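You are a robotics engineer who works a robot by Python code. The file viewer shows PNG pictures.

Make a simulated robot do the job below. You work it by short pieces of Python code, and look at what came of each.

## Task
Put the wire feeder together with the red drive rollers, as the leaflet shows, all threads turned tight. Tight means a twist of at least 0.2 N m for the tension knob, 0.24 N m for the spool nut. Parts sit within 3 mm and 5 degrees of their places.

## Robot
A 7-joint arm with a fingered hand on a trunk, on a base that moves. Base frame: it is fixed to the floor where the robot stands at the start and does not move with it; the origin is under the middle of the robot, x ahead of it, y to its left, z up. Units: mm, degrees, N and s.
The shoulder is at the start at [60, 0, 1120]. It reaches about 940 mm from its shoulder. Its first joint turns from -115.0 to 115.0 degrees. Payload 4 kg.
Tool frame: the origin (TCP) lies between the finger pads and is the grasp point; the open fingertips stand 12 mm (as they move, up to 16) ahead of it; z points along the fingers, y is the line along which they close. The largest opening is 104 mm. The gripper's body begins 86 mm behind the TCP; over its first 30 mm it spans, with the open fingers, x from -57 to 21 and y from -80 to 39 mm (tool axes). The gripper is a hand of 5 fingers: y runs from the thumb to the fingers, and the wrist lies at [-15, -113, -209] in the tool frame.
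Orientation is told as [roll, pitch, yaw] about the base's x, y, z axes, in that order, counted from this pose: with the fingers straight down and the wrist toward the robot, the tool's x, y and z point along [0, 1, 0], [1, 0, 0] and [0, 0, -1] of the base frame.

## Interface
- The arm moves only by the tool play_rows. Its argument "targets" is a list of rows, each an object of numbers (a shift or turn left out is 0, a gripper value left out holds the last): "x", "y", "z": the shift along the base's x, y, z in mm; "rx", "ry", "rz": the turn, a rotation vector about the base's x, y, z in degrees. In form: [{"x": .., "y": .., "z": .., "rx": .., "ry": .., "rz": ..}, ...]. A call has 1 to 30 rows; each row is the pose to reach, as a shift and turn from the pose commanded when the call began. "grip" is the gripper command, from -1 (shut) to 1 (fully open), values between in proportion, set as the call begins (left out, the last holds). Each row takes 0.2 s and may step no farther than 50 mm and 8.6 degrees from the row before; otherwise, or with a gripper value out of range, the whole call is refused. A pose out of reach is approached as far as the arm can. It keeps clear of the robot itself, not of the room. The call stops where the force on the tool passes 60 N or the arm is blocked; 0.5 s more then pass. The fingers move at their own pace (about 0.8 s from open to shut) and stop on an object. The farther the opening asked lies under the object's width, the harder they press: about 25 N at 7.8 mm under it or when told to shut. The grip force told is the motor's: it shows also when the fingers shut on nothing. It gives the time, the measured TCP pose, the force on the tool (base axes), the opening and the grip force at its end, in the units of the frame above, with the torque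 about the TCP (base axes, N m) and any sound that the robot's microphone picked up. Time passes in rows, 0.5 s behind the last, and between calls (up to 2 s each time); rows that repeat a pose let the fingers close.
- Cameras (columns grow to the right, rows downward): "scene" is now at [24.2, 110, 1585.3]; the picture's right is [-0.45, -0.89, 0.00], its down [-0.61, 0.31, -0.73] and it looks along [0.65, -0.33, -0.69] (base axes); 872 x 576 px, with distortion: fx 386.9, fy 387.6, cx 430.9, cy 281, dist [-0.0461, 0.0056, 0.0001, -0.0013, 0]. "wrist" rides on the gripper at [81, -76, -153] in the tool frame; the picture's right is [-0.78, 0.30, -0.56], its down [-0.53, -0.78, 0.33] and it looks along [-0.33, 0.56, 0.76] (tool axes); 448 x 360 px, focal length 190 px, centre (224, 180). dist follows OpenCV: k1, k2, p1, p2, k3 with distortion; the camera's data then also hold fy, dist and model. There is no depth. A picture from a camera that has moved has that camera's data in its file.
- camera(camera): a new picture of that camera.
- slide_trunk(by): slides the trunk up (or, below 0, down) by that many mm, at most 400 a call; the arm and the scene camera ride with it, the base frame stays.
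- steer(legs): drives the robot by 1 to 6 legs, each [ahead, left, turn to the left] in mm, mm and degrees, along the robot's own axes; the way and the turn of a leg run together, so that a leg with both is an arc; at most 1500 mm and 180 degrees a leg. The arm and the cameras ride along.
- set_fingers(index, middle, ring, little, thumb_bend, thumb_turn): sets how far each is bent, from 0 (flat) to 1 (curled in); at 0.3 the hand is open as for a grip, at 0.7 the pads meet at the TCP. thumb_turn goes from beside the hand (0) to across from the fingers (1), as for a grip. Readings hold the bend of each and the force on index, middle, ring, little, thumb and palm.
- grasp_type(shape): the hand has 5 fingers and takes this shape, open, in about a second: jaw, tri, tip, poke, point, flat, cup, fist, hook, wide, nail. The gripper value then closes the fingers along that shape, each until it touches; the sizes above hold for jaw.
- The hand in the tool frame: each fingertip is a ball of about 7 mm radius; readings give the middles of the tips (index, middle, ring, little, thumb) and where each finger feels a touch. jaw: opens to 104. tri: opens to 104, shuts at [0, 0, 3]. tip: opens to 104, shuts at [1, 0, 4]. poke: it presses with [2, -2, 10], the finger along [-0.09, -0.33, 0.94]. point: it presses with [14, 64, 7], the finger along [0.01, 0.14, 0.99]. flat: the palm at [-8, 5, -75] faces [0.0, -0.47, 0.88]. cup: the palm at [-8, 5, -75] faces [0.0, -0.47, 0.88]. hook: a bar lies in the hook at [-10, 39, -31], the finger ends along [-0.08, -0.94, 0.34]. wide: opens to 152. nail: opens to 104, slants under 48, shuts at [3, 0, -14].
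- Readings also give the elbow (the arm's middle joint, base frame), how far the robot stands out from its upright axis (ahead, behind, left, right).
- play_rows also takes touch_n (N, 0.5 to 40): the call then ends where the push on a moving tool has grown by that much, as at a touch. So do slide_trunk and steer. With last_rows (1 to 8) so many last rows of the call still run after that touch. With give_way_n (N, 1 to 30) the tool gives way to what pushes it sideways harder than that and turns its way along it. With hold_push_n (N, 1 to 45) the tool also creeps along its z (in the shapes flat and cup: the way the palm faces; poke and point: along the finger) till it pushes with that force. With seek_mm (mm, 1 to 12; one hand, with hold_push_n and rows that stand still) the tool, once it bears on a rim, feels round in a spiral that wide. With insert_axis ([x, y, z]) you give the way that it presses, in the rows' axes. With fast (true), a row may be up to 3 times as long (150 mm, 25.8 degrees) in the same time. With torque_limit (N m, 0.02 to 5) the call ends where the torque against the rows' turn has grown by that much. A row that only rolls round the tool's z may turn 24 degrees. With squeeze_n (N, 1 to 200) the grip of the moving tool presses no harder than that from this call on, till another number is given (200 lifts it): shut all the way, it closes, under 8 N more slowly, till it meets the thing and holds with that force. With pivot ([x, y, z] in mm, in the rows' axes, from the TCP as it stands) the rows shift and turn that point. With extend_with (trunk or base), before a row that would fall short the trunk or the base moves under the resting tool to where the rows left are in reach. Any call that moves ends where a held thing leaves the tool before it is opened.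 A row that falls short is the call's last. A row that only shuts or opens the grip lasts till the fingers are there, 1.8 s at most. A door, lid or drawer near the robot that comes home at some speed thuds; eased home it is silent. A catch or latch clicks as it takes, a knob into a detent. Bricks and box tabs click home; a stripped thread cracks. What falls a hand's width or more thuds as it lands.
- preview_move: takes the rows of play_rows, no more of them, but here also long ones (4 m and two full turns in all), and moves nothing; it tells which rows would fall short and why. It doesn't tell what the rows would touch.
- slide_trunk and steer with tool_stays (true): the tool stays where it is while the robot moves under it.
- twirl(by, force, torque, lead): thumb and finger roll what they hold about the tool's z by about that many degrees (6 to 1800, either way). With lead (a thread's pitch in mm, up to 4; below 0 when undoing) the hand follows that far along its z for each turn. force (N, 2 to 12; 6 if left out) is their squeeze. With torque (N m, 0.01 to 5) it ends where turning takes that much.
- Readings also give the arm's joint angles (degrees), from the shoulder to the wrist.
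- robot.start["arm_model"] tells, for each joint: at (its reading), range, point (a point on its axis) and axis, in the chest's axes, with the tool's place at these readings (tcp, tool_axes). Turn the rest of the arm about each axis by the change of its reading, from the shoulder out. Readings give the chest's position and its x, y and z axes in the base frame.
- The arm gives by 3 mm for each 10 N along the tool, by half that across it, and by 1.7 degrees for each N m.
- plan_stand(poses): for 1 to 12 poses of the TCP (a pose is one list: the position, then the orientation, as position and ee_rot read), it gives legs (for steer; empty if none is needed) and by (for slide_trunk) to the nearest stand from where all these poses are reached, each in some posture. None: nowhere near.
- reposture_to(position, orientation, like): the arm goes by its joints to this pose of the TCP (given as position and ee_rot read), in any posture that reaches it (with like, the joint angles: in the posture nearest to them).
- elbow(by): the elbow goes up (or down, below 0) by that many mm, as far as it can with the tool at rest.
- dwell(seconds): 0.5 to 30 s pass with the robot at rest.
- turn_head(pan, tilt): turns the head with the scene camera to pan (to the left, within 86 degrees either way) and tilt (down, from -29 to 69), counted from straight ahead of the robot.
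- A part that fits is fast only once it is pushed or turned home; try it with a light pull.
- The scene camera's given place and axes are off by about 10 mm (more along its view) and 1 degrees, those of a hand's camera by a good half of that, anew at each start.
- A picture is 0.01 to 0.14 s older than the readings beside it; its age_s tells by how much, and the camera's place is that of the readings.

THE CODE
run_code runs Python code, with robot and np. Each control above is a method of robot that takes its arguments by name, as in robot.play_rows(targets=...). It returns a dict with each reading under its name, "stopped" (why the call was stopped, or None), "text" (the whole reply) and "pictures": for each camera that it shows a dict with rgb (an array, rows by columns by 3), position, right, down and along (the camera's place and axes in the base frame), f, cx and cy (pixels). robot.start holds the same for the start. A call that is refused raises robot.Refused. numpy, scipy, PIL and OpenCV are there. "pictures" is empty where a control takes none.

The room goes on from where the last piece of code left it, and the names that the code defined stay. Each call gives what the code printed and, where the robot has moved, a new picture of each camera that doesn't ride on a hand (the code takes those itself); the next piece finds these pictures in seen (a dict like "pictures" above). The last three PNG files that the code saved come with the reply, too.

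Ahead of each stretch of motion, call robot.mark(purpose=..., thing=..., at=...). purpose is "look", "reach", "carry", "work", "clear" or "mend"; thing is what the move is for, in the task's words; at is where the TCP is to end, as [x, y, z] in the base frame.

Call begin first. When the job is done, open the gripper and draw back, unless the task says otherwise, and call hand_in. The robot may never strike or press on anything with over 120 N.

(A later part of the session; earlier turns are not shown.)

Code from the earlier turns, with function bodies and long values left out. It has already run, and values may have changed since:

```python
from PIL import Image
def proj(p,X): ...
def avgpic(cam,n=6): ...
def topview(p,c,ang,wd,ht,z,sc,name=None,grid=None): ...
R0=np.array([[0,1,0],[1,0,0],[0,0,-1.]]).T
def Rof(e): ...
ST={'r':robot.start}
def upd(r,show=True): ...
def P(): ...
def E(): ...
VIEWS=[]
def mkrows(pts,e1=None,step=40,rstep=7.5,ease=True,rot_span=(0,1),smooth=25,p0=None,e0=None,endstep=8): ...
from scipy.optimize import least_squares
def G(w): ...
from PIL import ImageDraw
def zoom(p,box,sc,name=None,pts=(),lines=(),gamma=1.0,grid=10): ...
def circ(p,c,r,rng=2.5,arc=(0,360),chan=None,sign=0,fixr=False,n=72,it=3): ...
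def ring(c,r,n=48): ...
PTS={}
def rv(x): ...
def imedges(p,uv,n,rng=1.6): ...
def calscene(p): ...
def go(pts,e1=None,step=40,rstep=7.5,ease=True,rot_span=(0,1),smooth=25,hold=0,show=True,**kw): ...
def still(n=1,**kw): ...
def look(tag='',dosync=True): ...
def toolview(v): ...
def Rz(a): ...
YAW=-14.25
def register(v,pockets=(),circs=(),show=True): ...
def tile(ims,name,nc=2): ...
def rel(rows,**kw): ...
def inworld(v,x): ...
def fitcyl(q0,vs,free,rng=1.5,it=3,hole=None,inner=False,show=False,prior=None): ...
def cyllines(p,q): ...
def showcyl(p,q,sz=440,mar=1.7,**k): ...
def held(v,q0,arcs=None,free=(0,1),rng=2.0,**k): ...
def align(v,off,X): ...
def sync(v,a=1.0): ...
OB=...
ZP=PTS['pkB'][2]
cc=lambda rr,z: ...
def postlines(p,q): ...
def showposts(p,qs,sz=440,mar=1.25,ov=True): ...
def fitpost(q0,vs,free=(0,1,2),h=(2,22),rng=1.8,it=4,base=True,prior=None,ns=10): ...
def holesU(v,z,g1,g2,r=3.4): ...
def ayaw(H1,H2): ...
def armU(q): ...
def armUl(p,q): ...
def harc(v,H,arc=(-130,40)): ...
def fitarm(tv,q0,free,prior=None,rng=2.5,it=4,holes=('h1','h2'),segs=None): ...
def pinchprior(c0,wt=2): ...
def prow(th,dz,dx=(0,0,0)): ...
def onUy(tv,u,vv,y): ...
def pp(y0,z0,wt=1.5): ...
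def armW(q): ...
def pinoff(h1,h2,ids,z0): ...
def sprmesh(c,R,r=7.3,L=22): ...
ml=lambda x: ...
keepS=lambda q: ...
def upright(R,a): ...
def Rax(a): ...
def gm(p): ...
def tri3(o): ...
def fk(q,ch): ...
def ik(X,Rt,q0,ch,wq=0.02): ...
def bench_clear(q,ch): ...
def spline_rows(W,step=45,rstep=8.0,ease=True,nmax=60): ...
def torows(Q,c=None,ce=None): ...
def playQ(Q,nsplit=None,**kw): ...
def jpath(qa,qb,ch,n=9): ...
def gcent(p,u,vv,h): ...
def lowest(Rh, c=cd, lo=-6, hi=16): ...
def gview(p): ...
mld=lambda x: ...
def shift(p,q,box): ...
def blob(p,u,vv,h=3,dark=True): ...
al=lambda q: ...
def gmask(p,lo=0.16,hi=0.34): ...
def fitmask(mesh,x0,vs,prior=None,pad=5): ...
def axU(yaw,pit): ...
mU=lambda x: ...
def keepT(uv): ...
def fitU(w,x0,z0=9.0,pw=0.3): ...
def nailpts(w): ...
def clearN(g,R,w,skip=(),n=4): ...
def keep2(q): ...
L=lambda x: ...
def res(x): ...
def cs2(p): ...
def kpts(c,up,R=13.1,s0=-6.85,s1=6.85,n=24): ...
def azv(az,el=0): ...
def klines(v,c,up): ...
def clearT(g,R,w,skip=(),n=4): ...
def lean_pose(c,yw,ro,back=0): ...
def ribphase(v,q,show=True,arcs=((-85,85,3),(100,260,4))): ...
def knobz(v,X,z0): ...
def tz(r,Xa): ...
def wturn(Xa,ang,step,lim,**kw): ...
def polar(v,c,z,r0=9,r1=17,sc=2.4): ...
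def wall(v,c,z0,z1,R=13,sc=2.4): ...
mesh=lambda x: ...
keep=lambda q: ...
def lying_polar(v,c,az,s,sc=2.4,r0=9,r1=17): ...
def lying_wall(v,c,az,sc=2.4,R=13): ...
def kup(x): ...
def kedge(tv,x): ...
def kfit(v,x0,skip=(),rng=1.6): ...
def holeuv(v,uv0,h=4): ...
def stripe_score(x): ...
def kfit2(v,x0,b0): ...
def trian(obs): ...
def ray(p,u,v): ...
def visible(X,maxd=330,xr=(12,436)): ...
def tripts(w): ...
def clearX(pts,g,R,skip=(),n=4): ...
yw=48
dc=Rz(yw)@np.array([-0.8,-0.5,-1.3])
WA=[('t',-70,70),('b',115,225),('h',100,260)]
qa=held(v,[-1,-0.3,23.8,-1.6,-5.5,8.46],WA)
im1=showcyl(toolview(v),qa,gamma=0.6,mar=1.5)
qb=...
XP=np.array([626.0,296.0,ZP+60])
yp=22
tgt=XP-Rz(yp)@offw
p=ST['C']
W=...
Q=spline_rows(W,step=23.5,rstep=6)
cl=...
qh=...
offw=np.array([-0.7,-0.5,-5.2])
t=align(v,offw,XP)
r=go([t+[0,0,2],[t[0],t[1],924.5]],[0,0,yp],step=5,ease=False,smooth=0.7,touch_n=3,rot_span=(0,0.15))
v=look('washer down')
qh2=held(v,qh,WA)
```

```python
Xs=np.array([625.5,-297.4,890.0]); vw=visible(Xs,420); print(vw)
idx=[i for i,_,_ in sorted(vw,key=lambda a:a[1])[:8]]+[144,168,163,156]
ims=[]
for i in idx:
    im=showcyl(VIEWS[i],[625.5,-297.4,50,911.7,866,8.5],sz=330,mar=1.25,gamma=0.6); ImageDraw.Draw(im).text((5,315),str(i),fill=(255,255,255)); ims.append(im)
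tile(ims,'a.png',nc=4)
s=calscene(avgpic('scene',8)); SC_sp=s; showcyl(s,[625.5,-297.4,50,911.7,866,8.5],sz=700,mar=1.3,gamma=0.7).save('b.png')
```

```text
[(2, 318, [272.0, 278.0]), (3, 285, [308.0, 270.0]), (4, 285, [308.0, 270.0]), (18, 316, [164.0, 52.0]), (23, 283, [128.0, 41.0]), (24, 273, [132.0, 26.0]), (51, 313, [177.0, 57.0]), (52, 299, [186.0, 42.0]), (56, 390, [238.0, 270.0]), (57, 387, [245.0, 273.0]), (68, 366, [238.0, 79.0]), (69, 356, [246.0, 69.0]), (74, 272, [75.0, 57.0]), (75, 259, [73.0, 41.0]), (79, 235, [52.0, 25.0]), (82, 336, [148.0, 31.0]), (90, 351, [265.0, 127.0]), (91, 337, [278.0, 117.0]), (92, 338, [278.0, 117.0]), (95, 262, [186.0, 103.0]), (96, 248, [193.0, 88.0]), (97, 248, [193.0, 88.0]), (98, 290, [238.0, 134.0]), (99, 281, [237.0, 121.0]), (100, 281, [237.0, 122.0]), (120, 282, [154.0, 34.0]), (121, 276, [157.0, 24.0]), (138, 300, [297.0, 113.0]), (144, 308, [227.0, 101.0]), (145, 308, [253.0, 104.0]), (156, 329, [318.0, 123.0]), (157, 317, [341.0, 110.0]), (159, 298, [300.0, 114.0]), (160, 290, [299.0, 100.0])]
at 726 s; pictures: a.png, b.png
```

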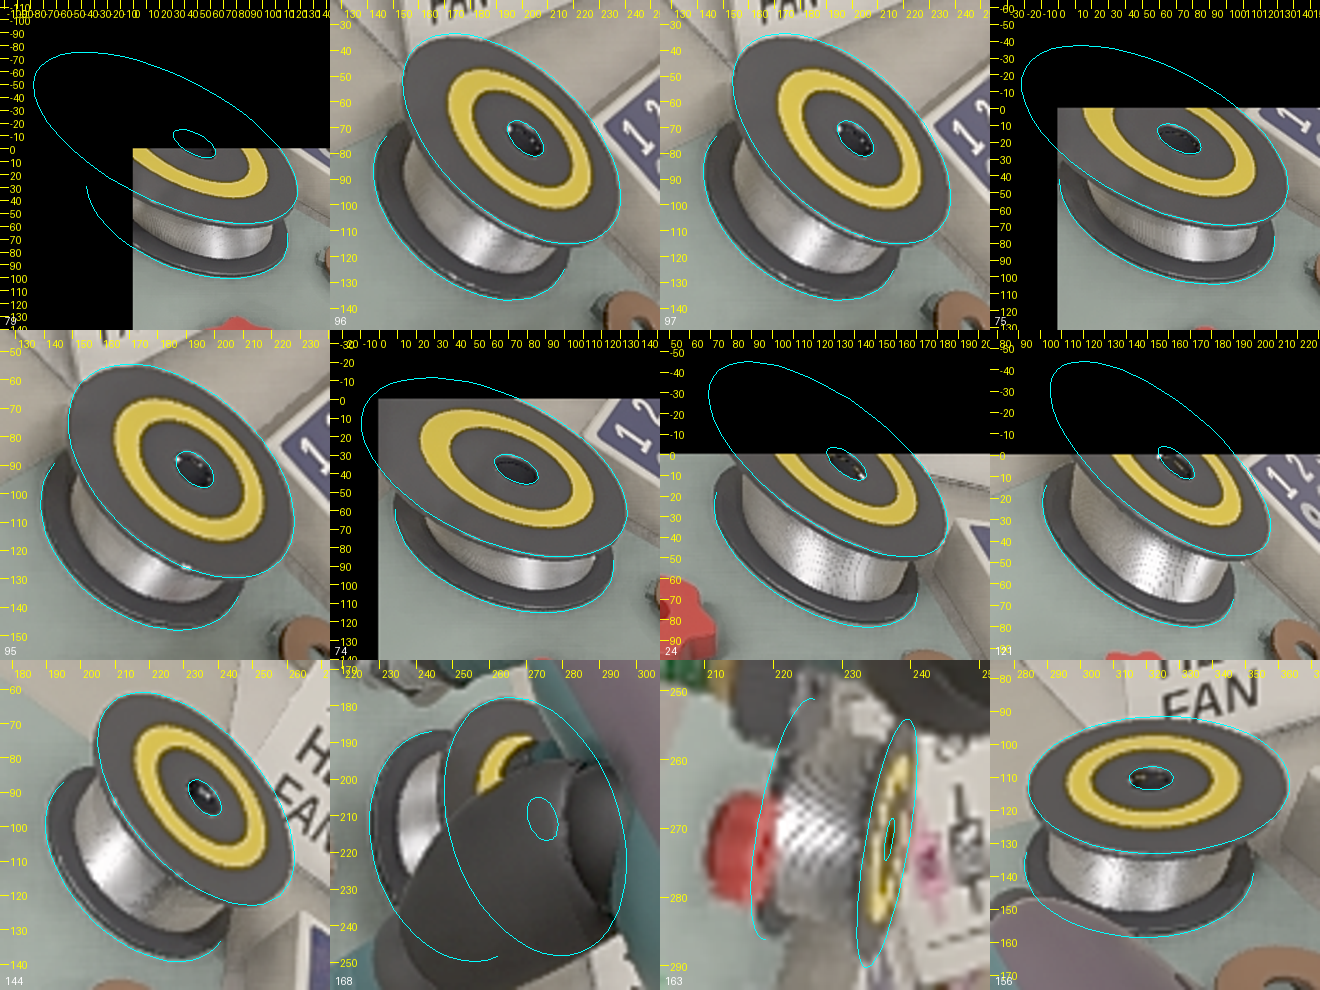

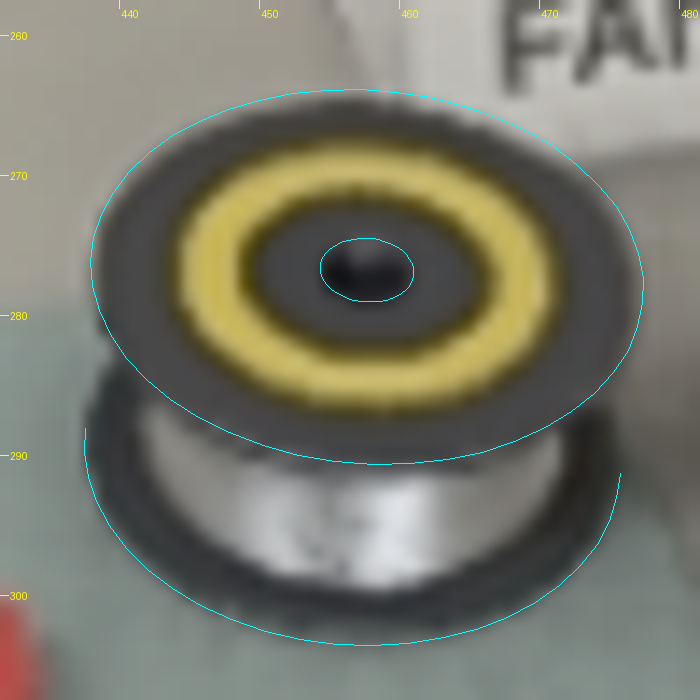

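```python
vs=[VIEWS[i] for i in (95,96,98,144,156,159,90,68)]
qs,e=fitcyl([625.5,-297.4,50,911.7,866,8.5],[(w,[('t',-70,70),('b',130,230),('h',100,260)]) for w in vs],(0,1,2,3,5),rng=1.6); print(qs,e)
ims=[Image.fromarray(topview(w,(650,-320),0,260,260,z,2.4)) for w,z in ((SC_sp,865),(SC_sp,904),(VIEWS[98],865),(VIEWS[144],865))]
for im in ims:
    d=ImageDraw.Draw(im)
    for x in range(540,780,20): y_=(130-(x-650))*2.4; d.line([0,y_,8,y_],fill=(255,0,0)); d.text((10,y_-5),str(x),fill=(255,0,0))
    for y in range(-440,-190,20): x_=(130-(y+320))*2.4; d.line([x_,0,x_,8],fill=(255,0,0)); d.text((x_-12,10),str(y),fill=(255,0,0))
tile(ims,'a.png')
zoom(SC_sp,(435,130,615,370),4,'b.png',grid=20)
```

```text
[ 625.69 -297.45   49.04  911.22  866.      8.32] 0.2
at 726 s; pictures: a.png, b.png
```

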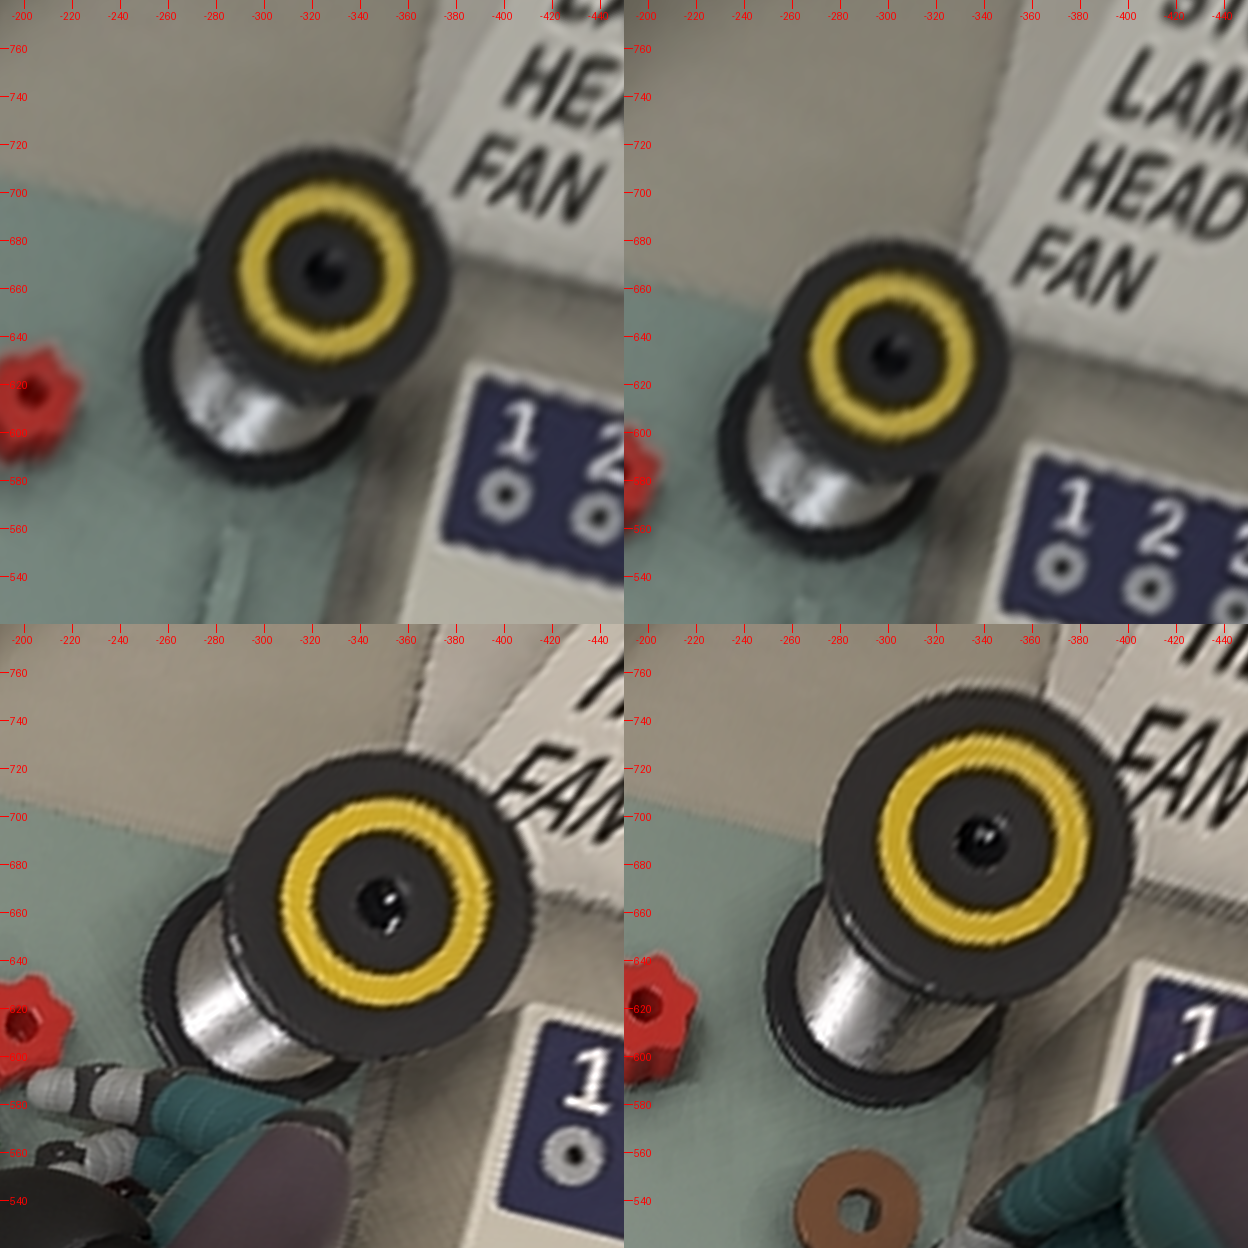

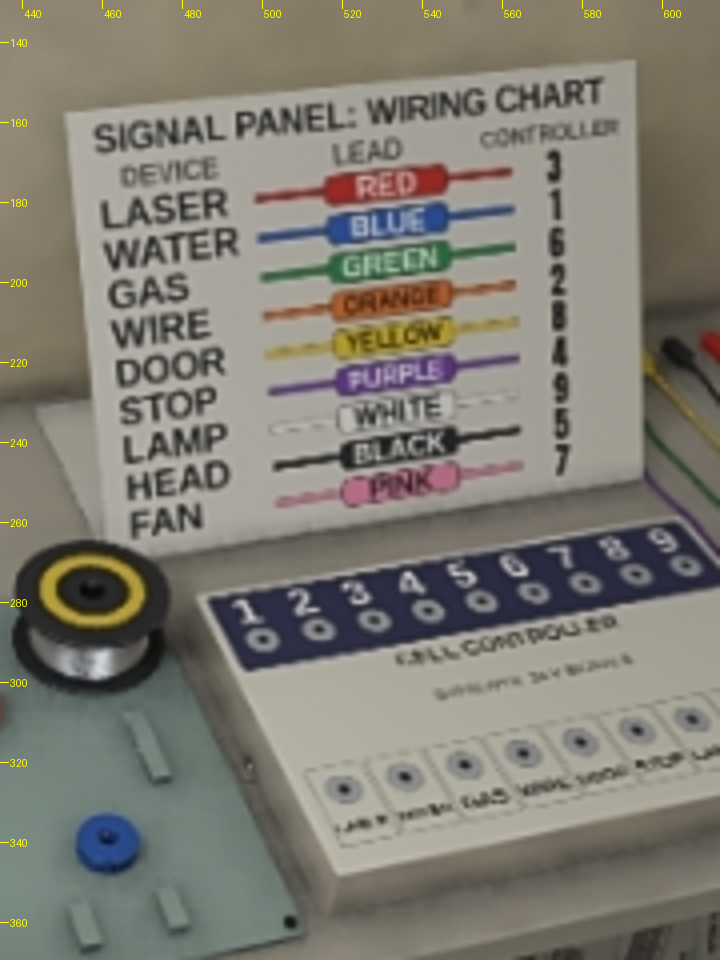

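```python
OB['chart']=[(683+s*np.sin(np.radians(YAW))+8+h_*0.36,-347-s*np.cos(np.radians(YAW))-h_*0.09,5,866+h_) for s in range(4,120,12) for h_ in range(0,240,15)]
p=ST['C'].copy(); ys=22; PTS['spoolY']=np.array([625.7,-297.4,911.3]); h=np.array([625.7,-297.4,948.0])
robot.mark(purpose='clear',thing='brake washer',at=[float(p[0]),float(p[1]),990.0])
r=upd(robot.play_rows(targets=[dict(x=0,y=0,z=0)]*2+[dict(z=z) for z in (4,14,30,48,62,68)],grip=G(60)))
ST['C']=p+[0,0,68]
v=look('washer released'); V174=v; register(v)
q,e=fitcyl([626,296,23.8,ZP+4,ZP,8.46],[(v,[('t',-70,-25),('t',25,70),('b',115,235)])],(0,1),rng=2); print(q,e)
q2,e=fitcyl([626,296,23.8,ZP+4,ZP],[(v,[('t',-80,-25),('t',25,80),('t',115,235)])],(3,),rng=2); print(q2,e)
showcyl(v,[626,296,23.8,ZP+4,ZP],sz=600,mar=1.6).save('a.png')
robot.mark(purpose='reach',thing='spool',at=[625.7,-297.4,908.0])
r=go([[622,200,1012],[615,-150,1000],h+[-2,12,18],h],[0,0,ys],step=40)
r=upd(robot.grasp_type(shape='wide')); print(r['fingertips'])
v=look('above spool'); V175=v; register(v,circs=[('blue1',17.6),('blue2',17.6)])
q,e=fitcyl(qs,[(v,[('t',-110,-30),('t',130,230),('b',130,230),('h',100,260)])],(0,1),rng=2); print(q,e)
zoom(v,(0,0,448,360),2.2,'b.png',grid=50,lines=cyllines(v,q))
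```

```text
t 728.8 pos [627.8, 296.3, 995.1] rot [-0.1, 0.1, 21.9] F [0.9, -0.6, -0.5] T [-0.03, -0.02, 0.0] w 60.8 gf 0.2 ff [0.0, 0.0, 0.0, 0.1, 0.0, 0.0] stop None
   >> joints allow a turn about the tool's z of: [110.0, -110.0]
view 174 washer released T [627.44 296.66 994.26] E [-0.05  0.04 21.9 ] cmd [626.46 296.74 992.5 ] [ 0.  0. 22.] read-cam [ 0.72 -0.72  1.68] tips [[9.0, 37.0, 3.8], [0.1, -38.6, 2.6]]
  using ['mBL', 'pFL', 'pBL']
  pnp T [626.72 296.8  993.29] E [-0.02  0.02 21.94] T-cmd [0.26 0.06 0.79] res [0.0, -0.3, -0.2, 0.3, 0.0, 0.2]
[626.4  296.25  23.8  913.69 909.69   8.46] 0.2
[626.   296.    23.8  910.65 909.69] 0.3
t 734.1 pos [626.9, -297.5, 950.9] rot [0.1, 0.2, 22.0] F [0.7, 0.0, -0.5] T [0.01, -0.01, 0.0] w 60.8 gf 0.1 ff [0.0, 0.0, 0.1, 0.0, 0.1, 0.1] stop None
   >> joints allow a turn about the tool's z of: [170.0, -60.0]
t 735.0 pos [626.9, -297.4, 950.8] rot [0.1, 0.2, 22.0] F [-0.4, 0.4, -0.2] T [-0.02, 0.01, 0.02] w 148.9 gf 0.1 ff [0.0, 0.1, 0.0, 0.0, 0.0, 0.1] stop None
[[5.6, 82.5, -14.6], [-10.1, 82.2, -12.2], [-30.3, 72.7, -11.1], [-46.7, 67.8, -27.7], [-0.4, -82.7, -13.2]]
view 175 above spool T [ 626.27 -297.86  950.61] E [ 0.14  0.14 22.  ] cmd [ 625.7 -297.4  948. ] [ 0.  0. 22.] read-cam [1.27 0.92 0.38] tips [[5.6, 82.5, -14.6], [-0.4, -82.7, -13.2]]
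  using ['mBL', 'blue1']
  pnp T [ 625.42 -297.98  950.43] E [ 0.18  0.11 22.01] T-cmd [-0.28 -0.58  2.43] res [0.0, 0.1, -0.1, 0.0]
[ 624.89 -297.77   49.04  911.22  866.      8.32] 0.27
at 735 s; pictures: scene, a.png, b.png
```

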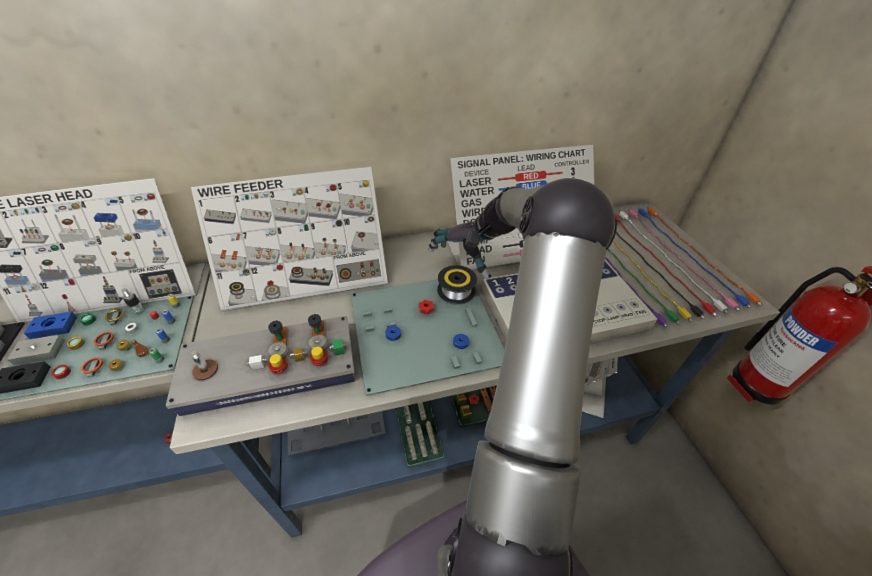

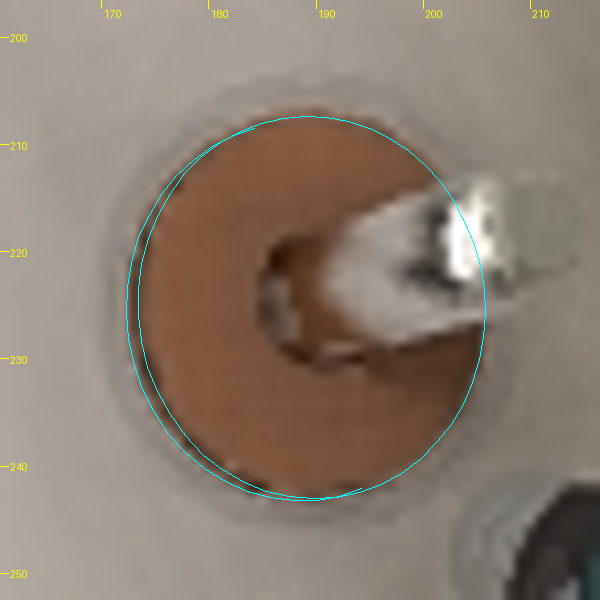

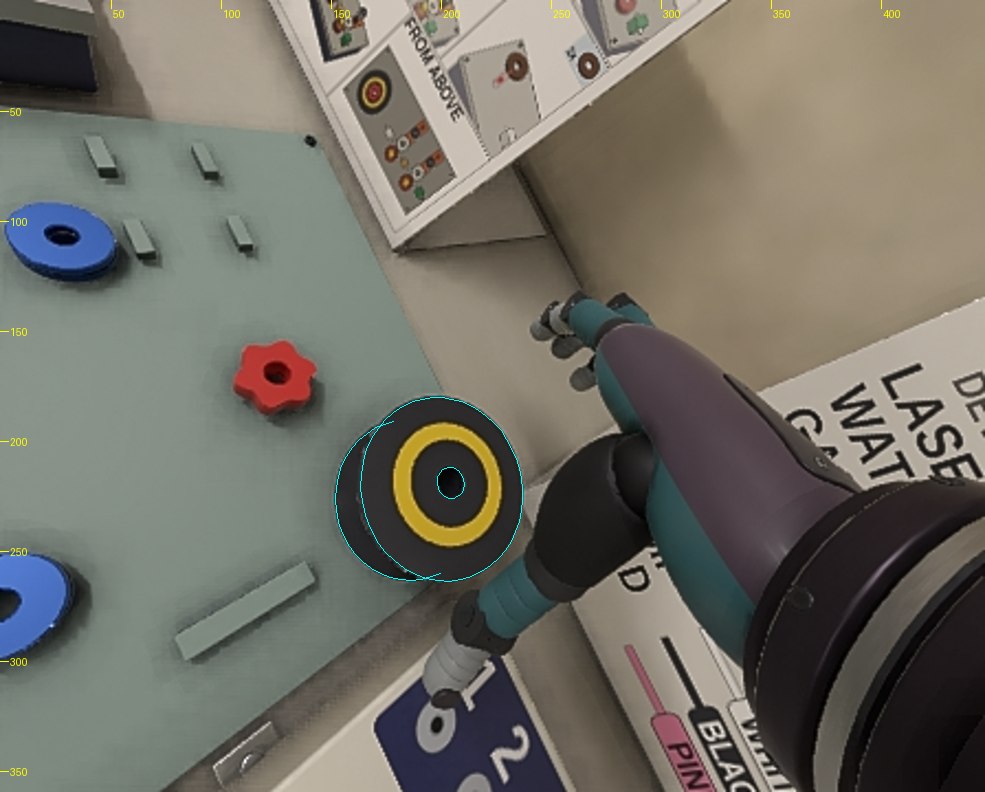

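```python
cs_=np.array([625.3,-297.6]); gs=np.array([*cs_,906.0])-Rz(ys)@np.array([-1.0,-4.5,0]); sync(v,0.6)
r=go([gs+[0,0,20],gs],[0,0,ys],step=8,grip=2*118/152-1); print(r['fingertips'])
v=look('at spool'); V176=v; register(v,circs=[('blue1',17.6),('blue2',17.6)])
x=np.linalg.inv(v['R']@R0.T)@(np.array([*cs_,911.3])-v['T']); print('spool top in U',x)
tv=toolview(v); qh=np.array([x[0],x[1],49.2,x[2],x[2]-45.3,8.3])
zoom(tv,(130,120,310,300),5,'a.png',grid=20,gamma=0.7,lines=cyllines(tv,qh))
```

```text
t 737.1 pos [626.0, -292.4, 907.0] rot [0.1, 0.2, 22.0] F [-0.3, -0.2, -0.1] T [-0.02, -0.01, -0.02] w 115.8 gf 0.0 ff [0.0, 0.0, 0.0, 0.2, 0.0, 0.1] stop None
   >> joints allow a turn about the tool's z of: [170.0, -60.0]
[[6.5, 65.2, -0.4], [-9.8, 65.7, -0.1], [-28.6, 67.0, -4.0], [-42.4, 60.7, -21.8], [0.6, -66.0, -2.4]]
view 176 at spool T [ 625.63 -292.62  906.24] E [ 0.16  0.14 21.96] cmd [ 624.54 -293.05  906.  ] [ 0.  0. 22.] read-cam [0.73 0.45 1.51] tips [[6.5, 65.2, -0.4], [0.6, -66.0, -2.4]]
  using ['mBL']
  pnp T [ 625.09 -292.21  905.7 ] E [ 0.22  0.1  21.98] T-cmd [ 0.55  0.84 -0.3 ] res [-0.2, -0.1]
spool top in U [-1.83 -5.05  5.62]
at 737 s; pictures: scene, a.png
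```

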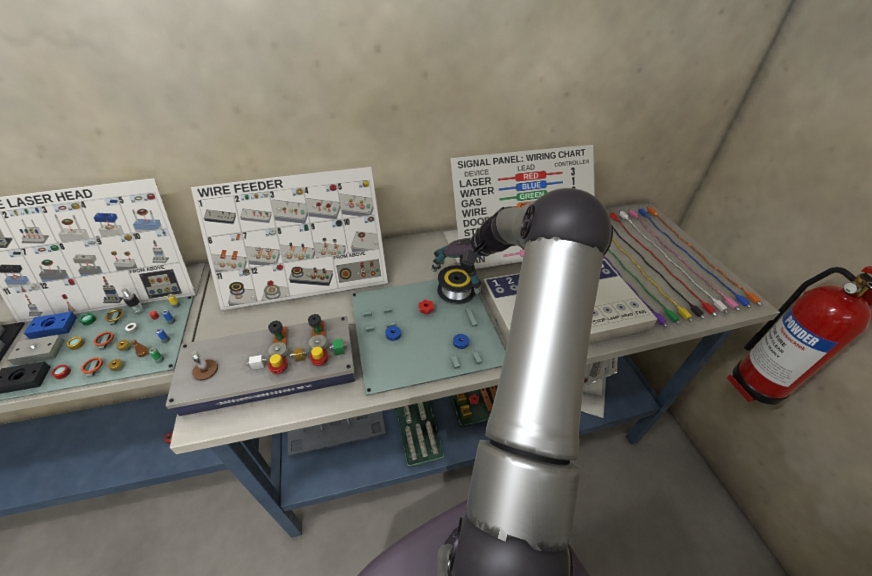

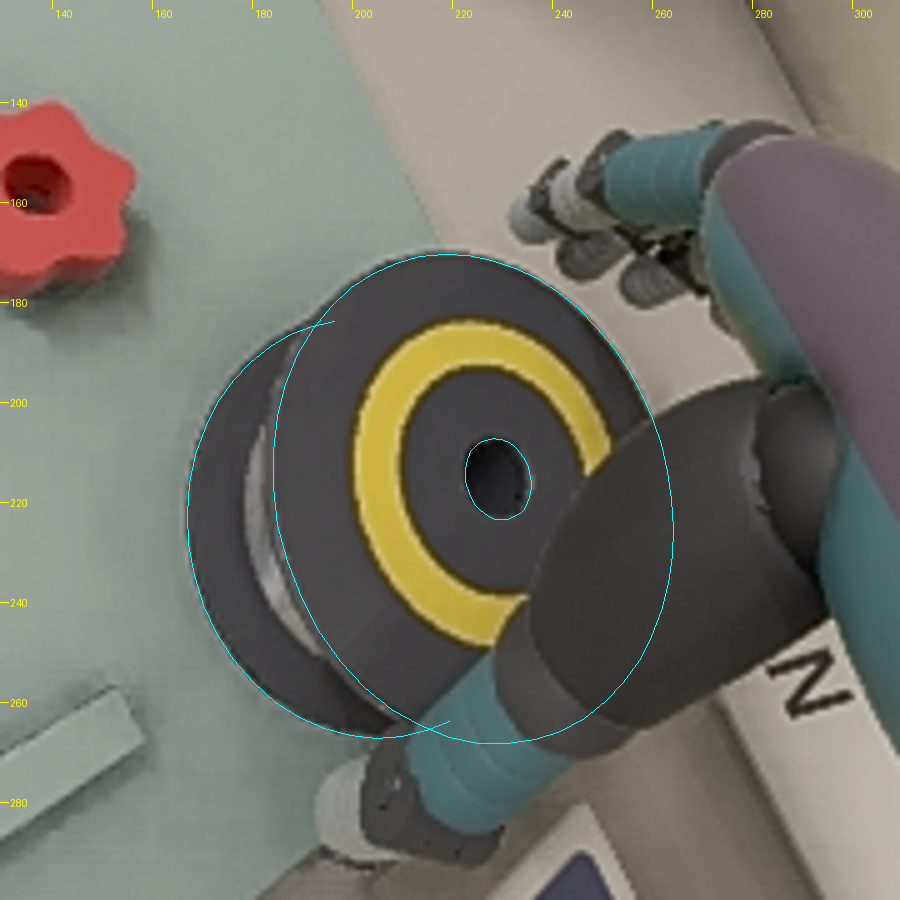

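```python
GS=2*82/152-1
r=still(4,grip=GS,squeeze_n=16)
if r['finger forces'][4]<11: r=still(3)
print(r['fingertips'])
SA2=[('t',-75,-25),('t',95,215),('b',135,215),('h',100,260)]
v=look('spool held'); V177=v; qa=held(v,qh,SA2); im1=showcyl(toolview(v),qa,gamma=0.6,mar=1.3)
if r['finger forces'][4]>8:
    robot.mark(purpose='carry',thing='spool',at=[626.0,296.0,954.0])
    r=rel([[0,0,1.5],[0,0,3.5],[0,0,5.5],[0,0,6]]+[[0,0,6]]*5); print(r['fingertips'])
    v=look('spool lifted'); V178=v; qb=held(v,qa,SA2); im2=showcyl(toolview(v),qb,gamma=0.6,mar=1.3); tile([im1,im2],'a.png')
```

```text
t 738.8 pos [624.9, -291.5, 906.8] rot [0.0, 0.7, 22.1] F [1.6, 0.8, 2.0] T [-0.09, 0.26, -0.06] w 94.5 gf 16.1 ff [10.6, 4.5, 2.5, 0.1, 16.3, 0.0] stop None
   >> mean force: [0.57, 0.54, 0.39] | touch: [[6.6, 45.9, -2.5], [-10.6, 46.5, -2.2], [-25.8, 43.8, -2.7], -, [0.2, -50.6, -2.4]] | joints allow a turn about the tool's z of: [170.0, -60.0]
[[6.7, 50.5, 3.5], [-10.9, 48.6, 4.3], [-27.3, 47.5, 0.6], [-42.3, 44.5, -13.7], [1.3, -58.1, 1.7]]
view 177 spool held T [ 624.33 -291.88  906.5 ] E [ 0.06  0.62 22.08] cmd [ 624.54 -293.05  906.  ] [ 0.  0. 22.] read-cam [1.13 0.76 0.6 ] tips [[6.7, 50.5, 3.5], [1.3, -58.1, 1.7]]
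  in hand [ -2.69  -4.95  49.2    5.62 -39.68   8.3 ] 0.28
t 740.7 pos [625.9, -292.9, 913.8] rot [0.2, 0.4, 22.0] F [-1.6, 0.8, -2.4] T [-0.04, 0.23, -0.04] w 88.8 gf 16.0 ff [8.4, 3.9, 2.1, 0.0, 14.4, 0.0] stop None
   >> mean force: [-1.15, 0.43, -1.91] | touch: [[4.7, 45.3, -2.4], [-9.4, 47.8, -1.5], [-25.8, 43.2, -2.1], -, [-1.4, -51.7, 3.3]] | joints allow a turn about the tool's z of: [170.0, -60.0]
[[5.7, 49.1, 4.1], [-10.7, 47.8, 4.4], [-28.4, 49.0, 0.3], [-42.3, 44.5, -13.7], [-0.3, -56.8, 1.4]]
view 178 spool lifted T [ 625.38 -292.96  912.58] E [ 0.21  0.41 21.99] cmd [ 624.54 -293.05  912.  ] [ 0.  0. 22.] read-cam [1.03 0.12 2.44] tips [[5.7, 49.1, 4.1], [-0.3, -56.8, 1.4]]
  in hand [ -4.67  -5.01  49.2    5.62 -39.68   8.3 ] 0.35
at 741 s; pictures: scene, a.png
```

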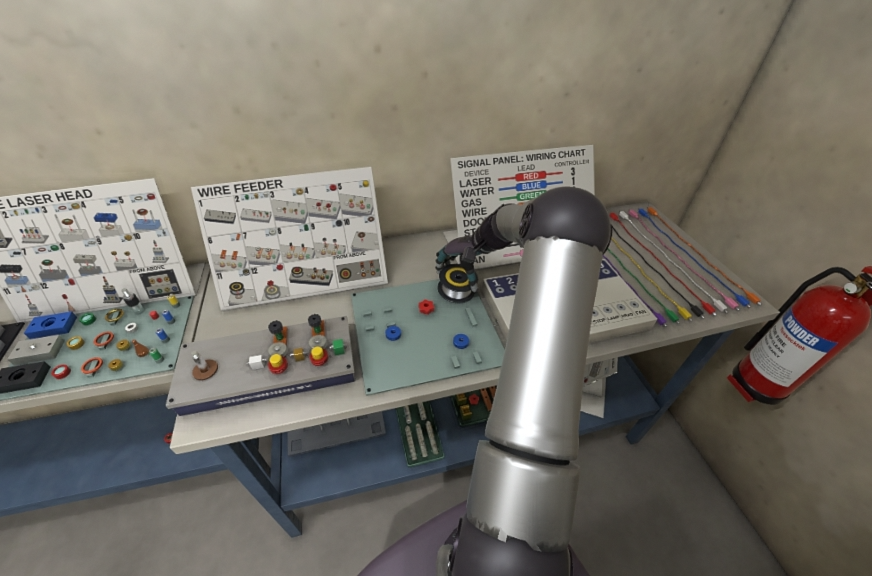

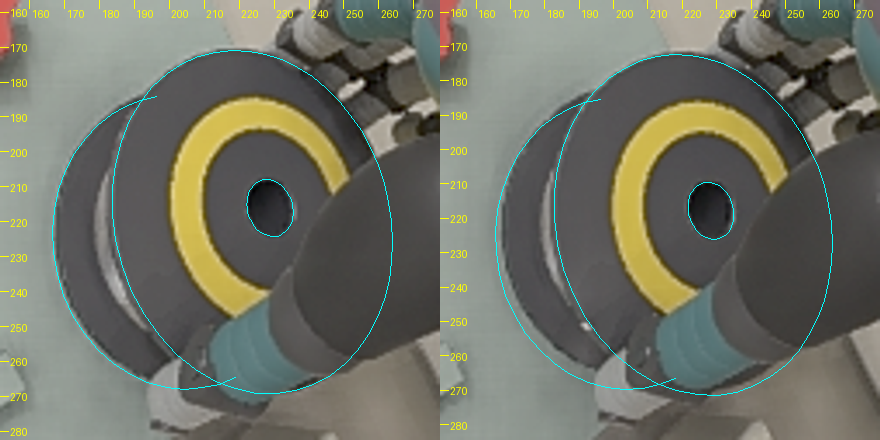

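```python
for w in (V175,VIEWS[95],V176):
    print([ (round(circ(w,[625.3,-297.6,911.3],r0,rng=2.5,arc=(0,360))['r'],2)) for r0 in (24,33)])
def spcurves(v,x,RI=24.3,RO=33.3):
    Rt=rv([x[3],x[4],0]); c=np.array(x[:3]); w_=Rt.T@(c-v['position']); a0=np.arctan2(w_[1],w_[0])
    cir=lambda z,R,t0,t1,n:c+(np.stack([R*np.cos(a0+np.radians(np.linspace(t0,t1,n))),R*np.sin(a0+np.radians(np.linspace(t0,t1,n))),z+np.zeros(n)],1))@Rt.T
    return {'ri':cir(0,RI,0,355,60),'ro':cir(0,RO,0,355,60),'rim':cir(0,49.4,40,175,24),'bot':cir(-45,49.6,125,215,18),'hole':cir(0,8.4,0,340,18)}
def handmask(uv):  # thumb and hand in the tool view
    return ~(((uv[:,0]-0.0)>(232-(uv[:,1]-238)*0.62-3))&(uv[:,1]>206)&(uv[:,0]+uv[:,1]*0.9>437))&~((uv[:,1]>244)&(uv[:,0]>192))
def spfit(v,x0,RI=24.3,RO=33.3):
    x=np.array(x0,float)
    for it in range(5):
        D=[]
        for k,Xc in spcurves(v,x,RI,RO).items():
            uv=proj(v,Xc); d=np.gradient(uv,axis=0); n=np.stack([-d[:,1],d[:,0]],1); n/=np.linalg.norm(n,axis=1)[:,None]
            ee,m=imedges(v,uv,n,2.5 if it<2 else 1.3); D.append((k,n,ee,(m>(6 if k[0]=='r' and k!='rim' else 1.5))&handmask(uv)))
        def res(y):
            C=spcurves(v,y,RI,RO); return np.concatenate([((proj(v,C[k])-ee)*n).sum(1)[ok] for k,n,ee,ok in D])
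        s=least_squares(res,x,loss='cauchy',f_scale=0.3); x=s.x
    return x,round(float(np.median(np.abs(s.fun))),2)
ims=[]
for w in (V176,V177,V178):
    tv=toolview(w); x_,e=spfit(tv,[-2.5,-5,5,0,0]); print(np.round(x_,2),e)
    ims.append(zoom(tv,(160,160,270,280),4,gamma=0.6,lines=[proj(tv,c) for c in spcurves(tv,x_).values()]))
tile(ims,'a.png',nc=3)
s=calscene(avgpic('scene',8)); showcyl(s,[625.5,-297.4,50,911.7,866,8.5],sz=700,mar=1.6,gamma=0.7).save('b.png')
```

```text
[np.float64(23.75), np.float64(33.19)]
[np.float64(23.71), np.float64(33.21)]
[np.float64(23.65), np.float64(33.05)]
[-0.8  -5.36  4.58  0.51  0.48] 0.21
[-1.81 -5.88  4.74  0.56 -0.81] 0.21
[-2.41 -7.17  2.    1.06 -3.86] 0.21
at 741 s; pictures: a.png, b.png
```

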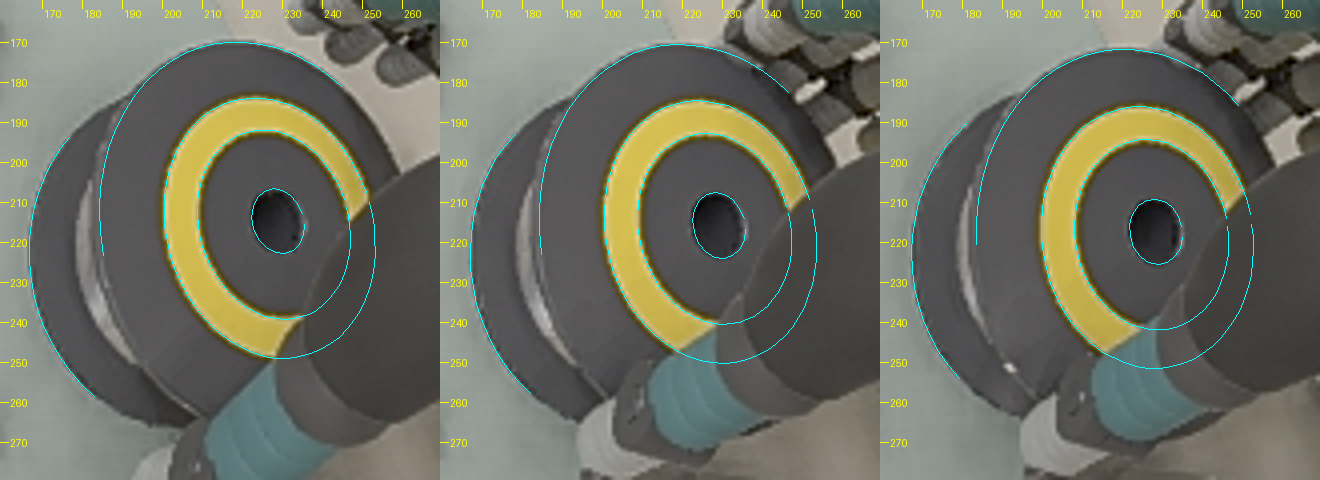

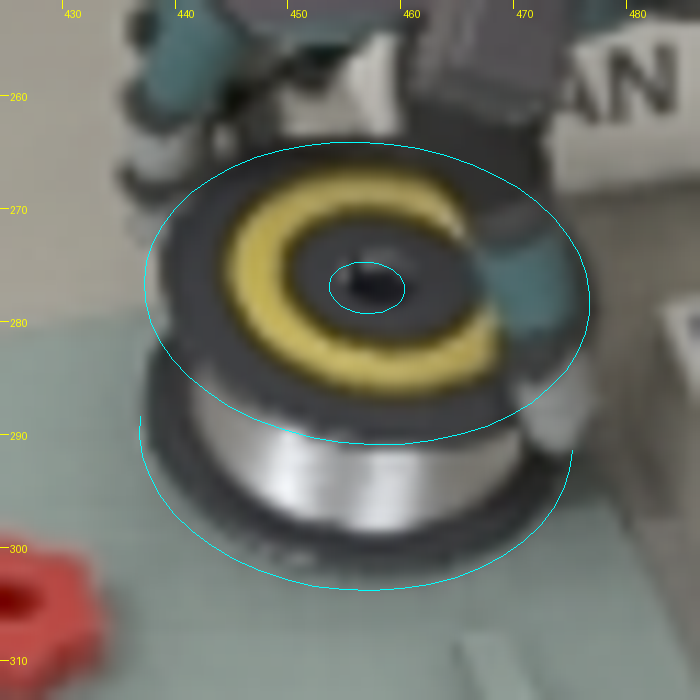

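```python
print(ST['r']['bend'])
robot.mark(purpose='mend',thing='spool',at=[float(a) for a in np.array([*cs_,904.0])-Rz(17)@np.array([12,-4.5,0])])
r=rel([[0,0,-2],[0,0,-4.5],[0,0,-6]])
ys=17; gs=np.array([*cs_,904.0])-Rz(ys)@np.array([12,-4.5,0])
rows=[dict(x=0,y=0,z=0)]*3+mkrows([gs],[0,0,ys],5,7.5,True,(0,1),25,p0=ST['C'],e0=ST['CE'])
r=upd(robot.play_rows(targets=rows,grip=2*134/152-1)); print(r['fingertips'],r['bend'])
if r['stopped']: ST['C']=P(); ST['CE']=E()
else: ST['C']=gs.copy(); ST['CE']=np.array([0,0,ys],float)
v=look('at spool 2'); V179=v; register(v,circs=[('blue1',17.6),('blue2',17.6)])
tv=toolview(v); x=np.linalg.inv(v['R']@R0.T)@(np.array([*cs_,911.3])-v['T']); print('spool top in U',x)
qh=held(v,[x[0],x[1],49.3,x[2],x[2]-45.3,8.4],SA2,rng=2.5)
zoom(tv,(130,110,310,290),5,'a.png',grid=20,gamma=0.7,lines=cyllines(tv,qh))
```

```text
[0.38, 0.38, 0.39, 0.43, 0.32, 0.98]
t 741.5 pos [627.9, -291.9, 909.6] rot [0.1, 0.5, 22.0] F [0.9, 1.0, 4.6] T [-0.13, 0.39, -0.08] w 87.0 gf 16.4 ff [8.8, 3.9, 2.6, 0.1, 15.3, 0.0] stop None
   >> touch: [[5.2, 45.4, -3.0], [-9.8, 46.7, -2.1], [-26.3, 42.6, -2.0], -, [-1.7, -52.2, -0.4]] | joints allow a turn about the tool's z of: [170.0, -60.0]
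t 744.7 pos [612.8, -294.4, 905.2] rot [0.3, 0.1, 17.0] F [0.4, 0.3, -0.7] T [-0.02, 0.0, -0.01] w 133.4 gf 0.1 ff [0.0, 0.1, 0.0, 0.0, 0.0, 0.0] stop None
   >> joints allow a turn about the tool's z of: [170.0, -70.0]
[[5.9, 73.2, -7.0], [-11.0, 73.4, -5.9], [-28.0, 75.5, -9.5], [-42.7, 67.8, -27.2], [-0.3, -74.0, -6.7]] [0.22, 0.22, 0.2, 0.14, 0.0, 1.0]
view 179 at spool 2 T [ 612.6  -295.49  904.45] E [ 0.31  0.05 17.01] cmd [ 612.51 -296.81  904.  ] [ 0.  0. 17.] read-cam [0.39 2.17 1.5 ] tips [[5.9, 73.2, -7.0], [-0.3, -74.0, -6.7]]
  using []
  pnp T [ 612.57 -296.18  903.96] E [ 0.32 -0.   17.02] T-cmd [ 0.06  0.63 -0.04] res []
spool top in U [11.75 -5.05  7.36]
  in hand [ 11.31  -7.37  49.3    7.36 -37.94   8.4 ] 0.22
at 745 s; pictures: scene, a.png
```

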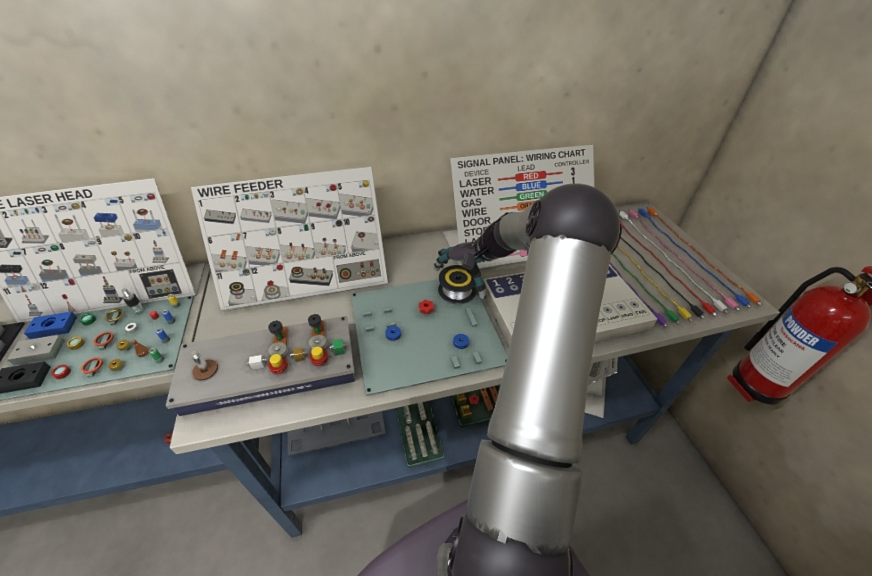

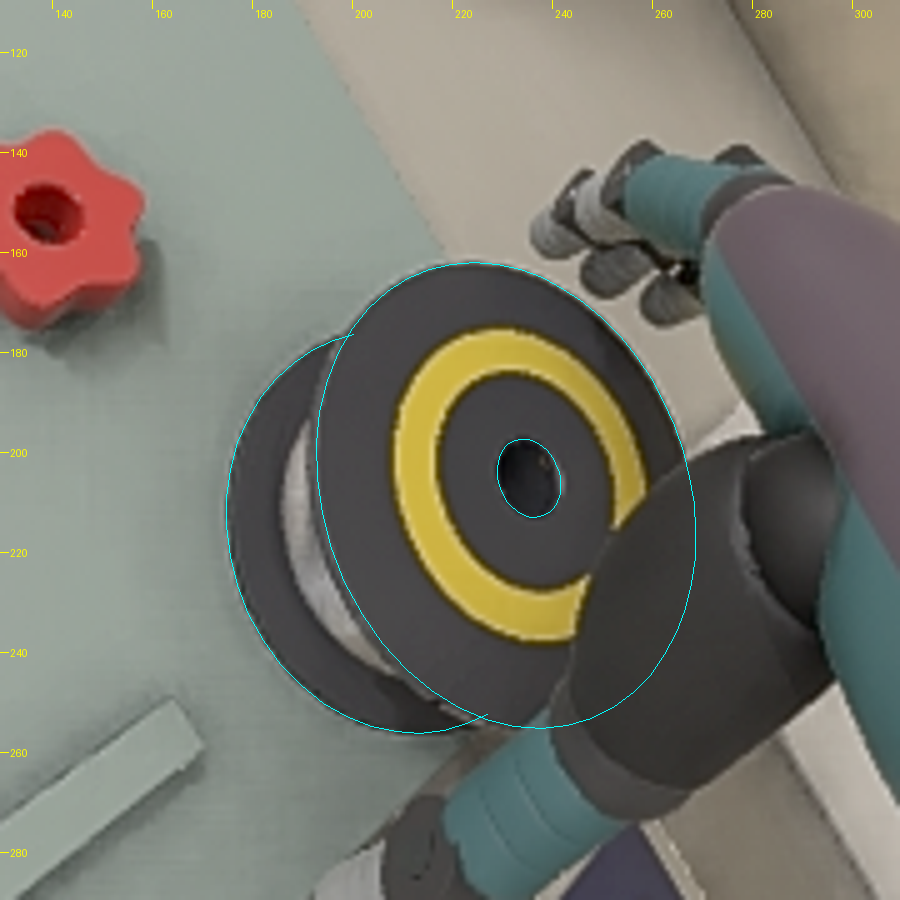

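```python
r=upd(robot.set_fingers(index=0.40,middle=0.40,ring=0.42,thumb_bend=0.56)); print(r['fingertips'],r['bend'])
if r['finger forces'][4]<11:
    r=upd(robot.dwell(seconds=0.6)); print(r['fingertips'],r['bend'])
v=look('spool held 2'); V180=v; tv=toolview(v); x_,e=spfit(tv,[11,-7,7,0,0],23.7,33.2); print(np.round(x_,2),e)
zoom(tv,(160,150,280,280),6,'a.png',gamma=0.6,lines=[proj(tv,c) for c in spcurves(tv,x_,23.7,33.2).values()])
```

```text
t 746.1 pos [612.7, -294.4, 905.7] rot [0.3, 0.1, 17.0] F [1.9, 0.1, 0.8] T [0.04, 0.0, 0.03] w 95.0 gf 6.5 ff [3.3, 0.1, 4.3, 0.0, 6.0, 0.1] stop None
   >> mean force: [0.88, 0.18, 0.41] | touch: [[5.8, 48.9, -3.3], -, [-26.1, 47.2, -2.2], -, [-12.5, -48.1, -5.2]]
[[7.8, 53.2, 1.9], [-11.9, 56.3, 1.2], [-28.4, 51.2, -0.7], [-43.4, 68.4, -27.9], [-14.8, -55.2, 0.3]] [0.36, 0.33, 0.37, 0.14, 0.34, 1.0]
t 746.7 pos [612.7, -294.5, 905.6] rot [0.3, 0.2, 17.0] F [1.1, -0.3, 0.8] T [-0.03, 0.08, 0.0] w 95.7 gf 7.6 ff [2.7, 0.4, 5.9, 0.0, 6.8, 0.0] stop None
   >> mean force: [1.83, -0.69, 0.69] | touch: [[5.8, 47.9, -3.5], [-11.4, 49.3, -3.2], [-26.5, 45.9, -3.1], -, [-10.7, -49.2, -4.3]]
[[7.8, 53.2, 1.9], [-11.9, 53.7, 1.6], [-28.4, 49.7, -1.3], [-43.4, 68.4, -27.9], [-15.0, -56.2, -0.1]] [0.36, 0.34, 0.38, 0.14, 0.34, 1.0]
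view 180 spool held 2 T [ 612.54 -295.61  904.84] E [ 0.32  0.14 17.02] cmd [ 612.51 -296.81  904.  ] [ 0.  0. 17.] read-cam [0.33 2.22 1.53] tips [[7.8, 53.2, 1.9], [-15.0, -56.2, -0.1]]
[15.95 -8.55 -3.35 -0.18 -7.58] 0.48
at 747 s; pictures: scene, a.png
```

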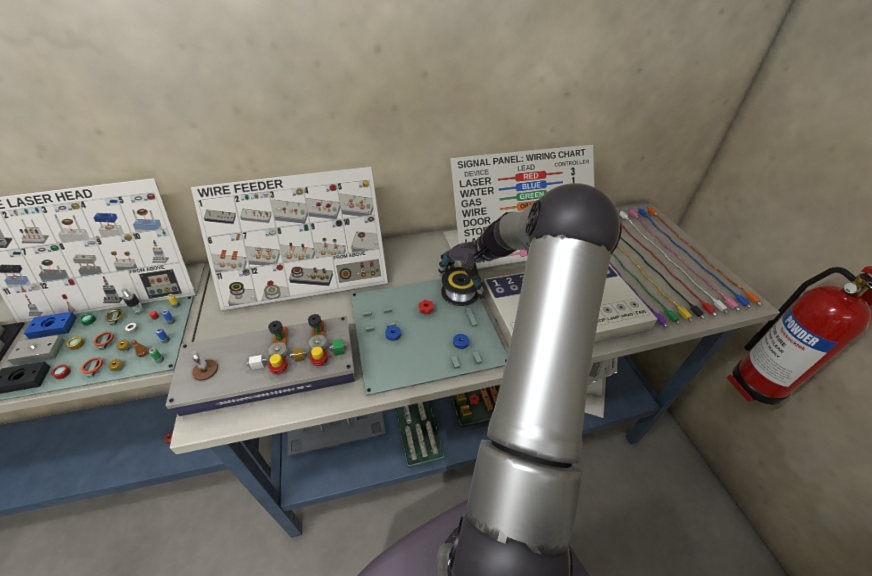

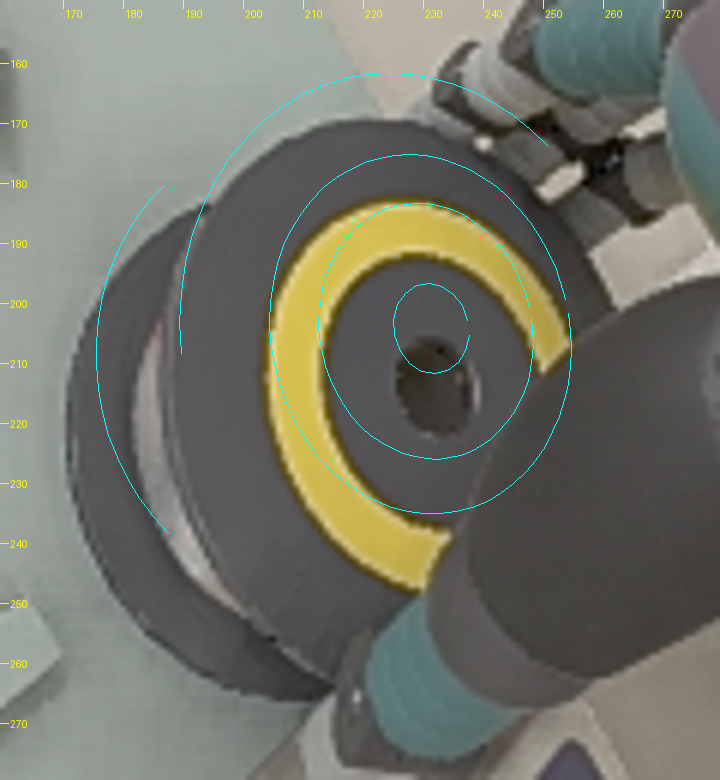

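```python
r=upd(robot.set_fingers(index=0.285,middle=0.275,ring=0.30,thumb_bend=0.56)); print(r['fingertips'],r['bend'])
if r['finger forces'][4]<10:
    r=upd(robot.set_fingers(thumb_bend=0.56)); print(r['fingertips'],r['bend'])
v=look('spool held 3'); V181=v; tv=toolview(v)
tp=np.array(r['fingertips']); c0_=[0.5*(tp[1,1]+tp[4,1]),-8.5,6.8,0,0]
x_,e=spfit(tv,c0_,23.7,33.2); print(np.round(x_,2),e)
zoom(tv,(160,150,280,280),6,'a.png',gamma=0.6,lines=[proj(tv,c) for c in spcurves(tv,x_,23.7,33.2).values()])
```

```text
t 747.7 pos [612.3, -294.3, 905.6] rot [0.3, 0.1, 17.2] F [0.0, -1.0, 0.4] T [0.02, -0.05, 0.04] w 95.5 gf 2.8 ff [2.5, 0.0, 0.0, 0.0, 3.6, 0.0] stop None
   >> mean force: [-0.38, -0.93, 0.96] | touch: [[6.1, 53.1, -4.2], -, -, -, [-2.9, -45.1, -2.1]]
[[5.8, 59.5, 1.1], [-12.1, 63.9, 2.3], [-28.2, 59.3, -0.2], [-42.7, 69.3, -28.1], [-4.5, -49.4, 1.5]] [0.31, 0.27, 0.31, 0.15, 0.38, 0.99]
t 748.6 pos [612.5, -294.1, 905.6] rot [0.3, 0.1, 17.2] F [-1.2, -0.5, -0.7] T [0.03, -0.14, 0.05] w 95.1 gf 6.1 ff [4.0, 0.5, 1.1, 0.1, 6.5, 0.1] stop None
   >> mean force: [-0.98, -0.69, 0.4] | touch: [[7.3, 59.7, -5.2], [-10.1, 60.0, -3.1], [-25.3, 55.1, -2.5], -, [1.7, -38.0, -3.6]]
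[[8.3, 66.9, -1.4], [-11.9, 64.9, 1.6], [-28.1, 58.6, 0.4], [-42.7, 69.3, -28.1], [1.6, -43.1, 3.6]] [0.24, 0.27, 0.31, 0.15, 0.45, 0.98]
view 181 spool held 3 T [ 612.3  -295.21  904.82] E [ 0.31  0.02 17.14] cmd [ 612.51 -296.81  904.  ] [ 0.  0. 17.] read-cam [0.4  2.21 1.57] tips [[8.3, 66.9, -1.4], [1.6, -43.1, 3.6]]
[11.55 -1.16  7.35 -0.08  0.02] 0.11
at 749 s; pictures: scene, a.png
```

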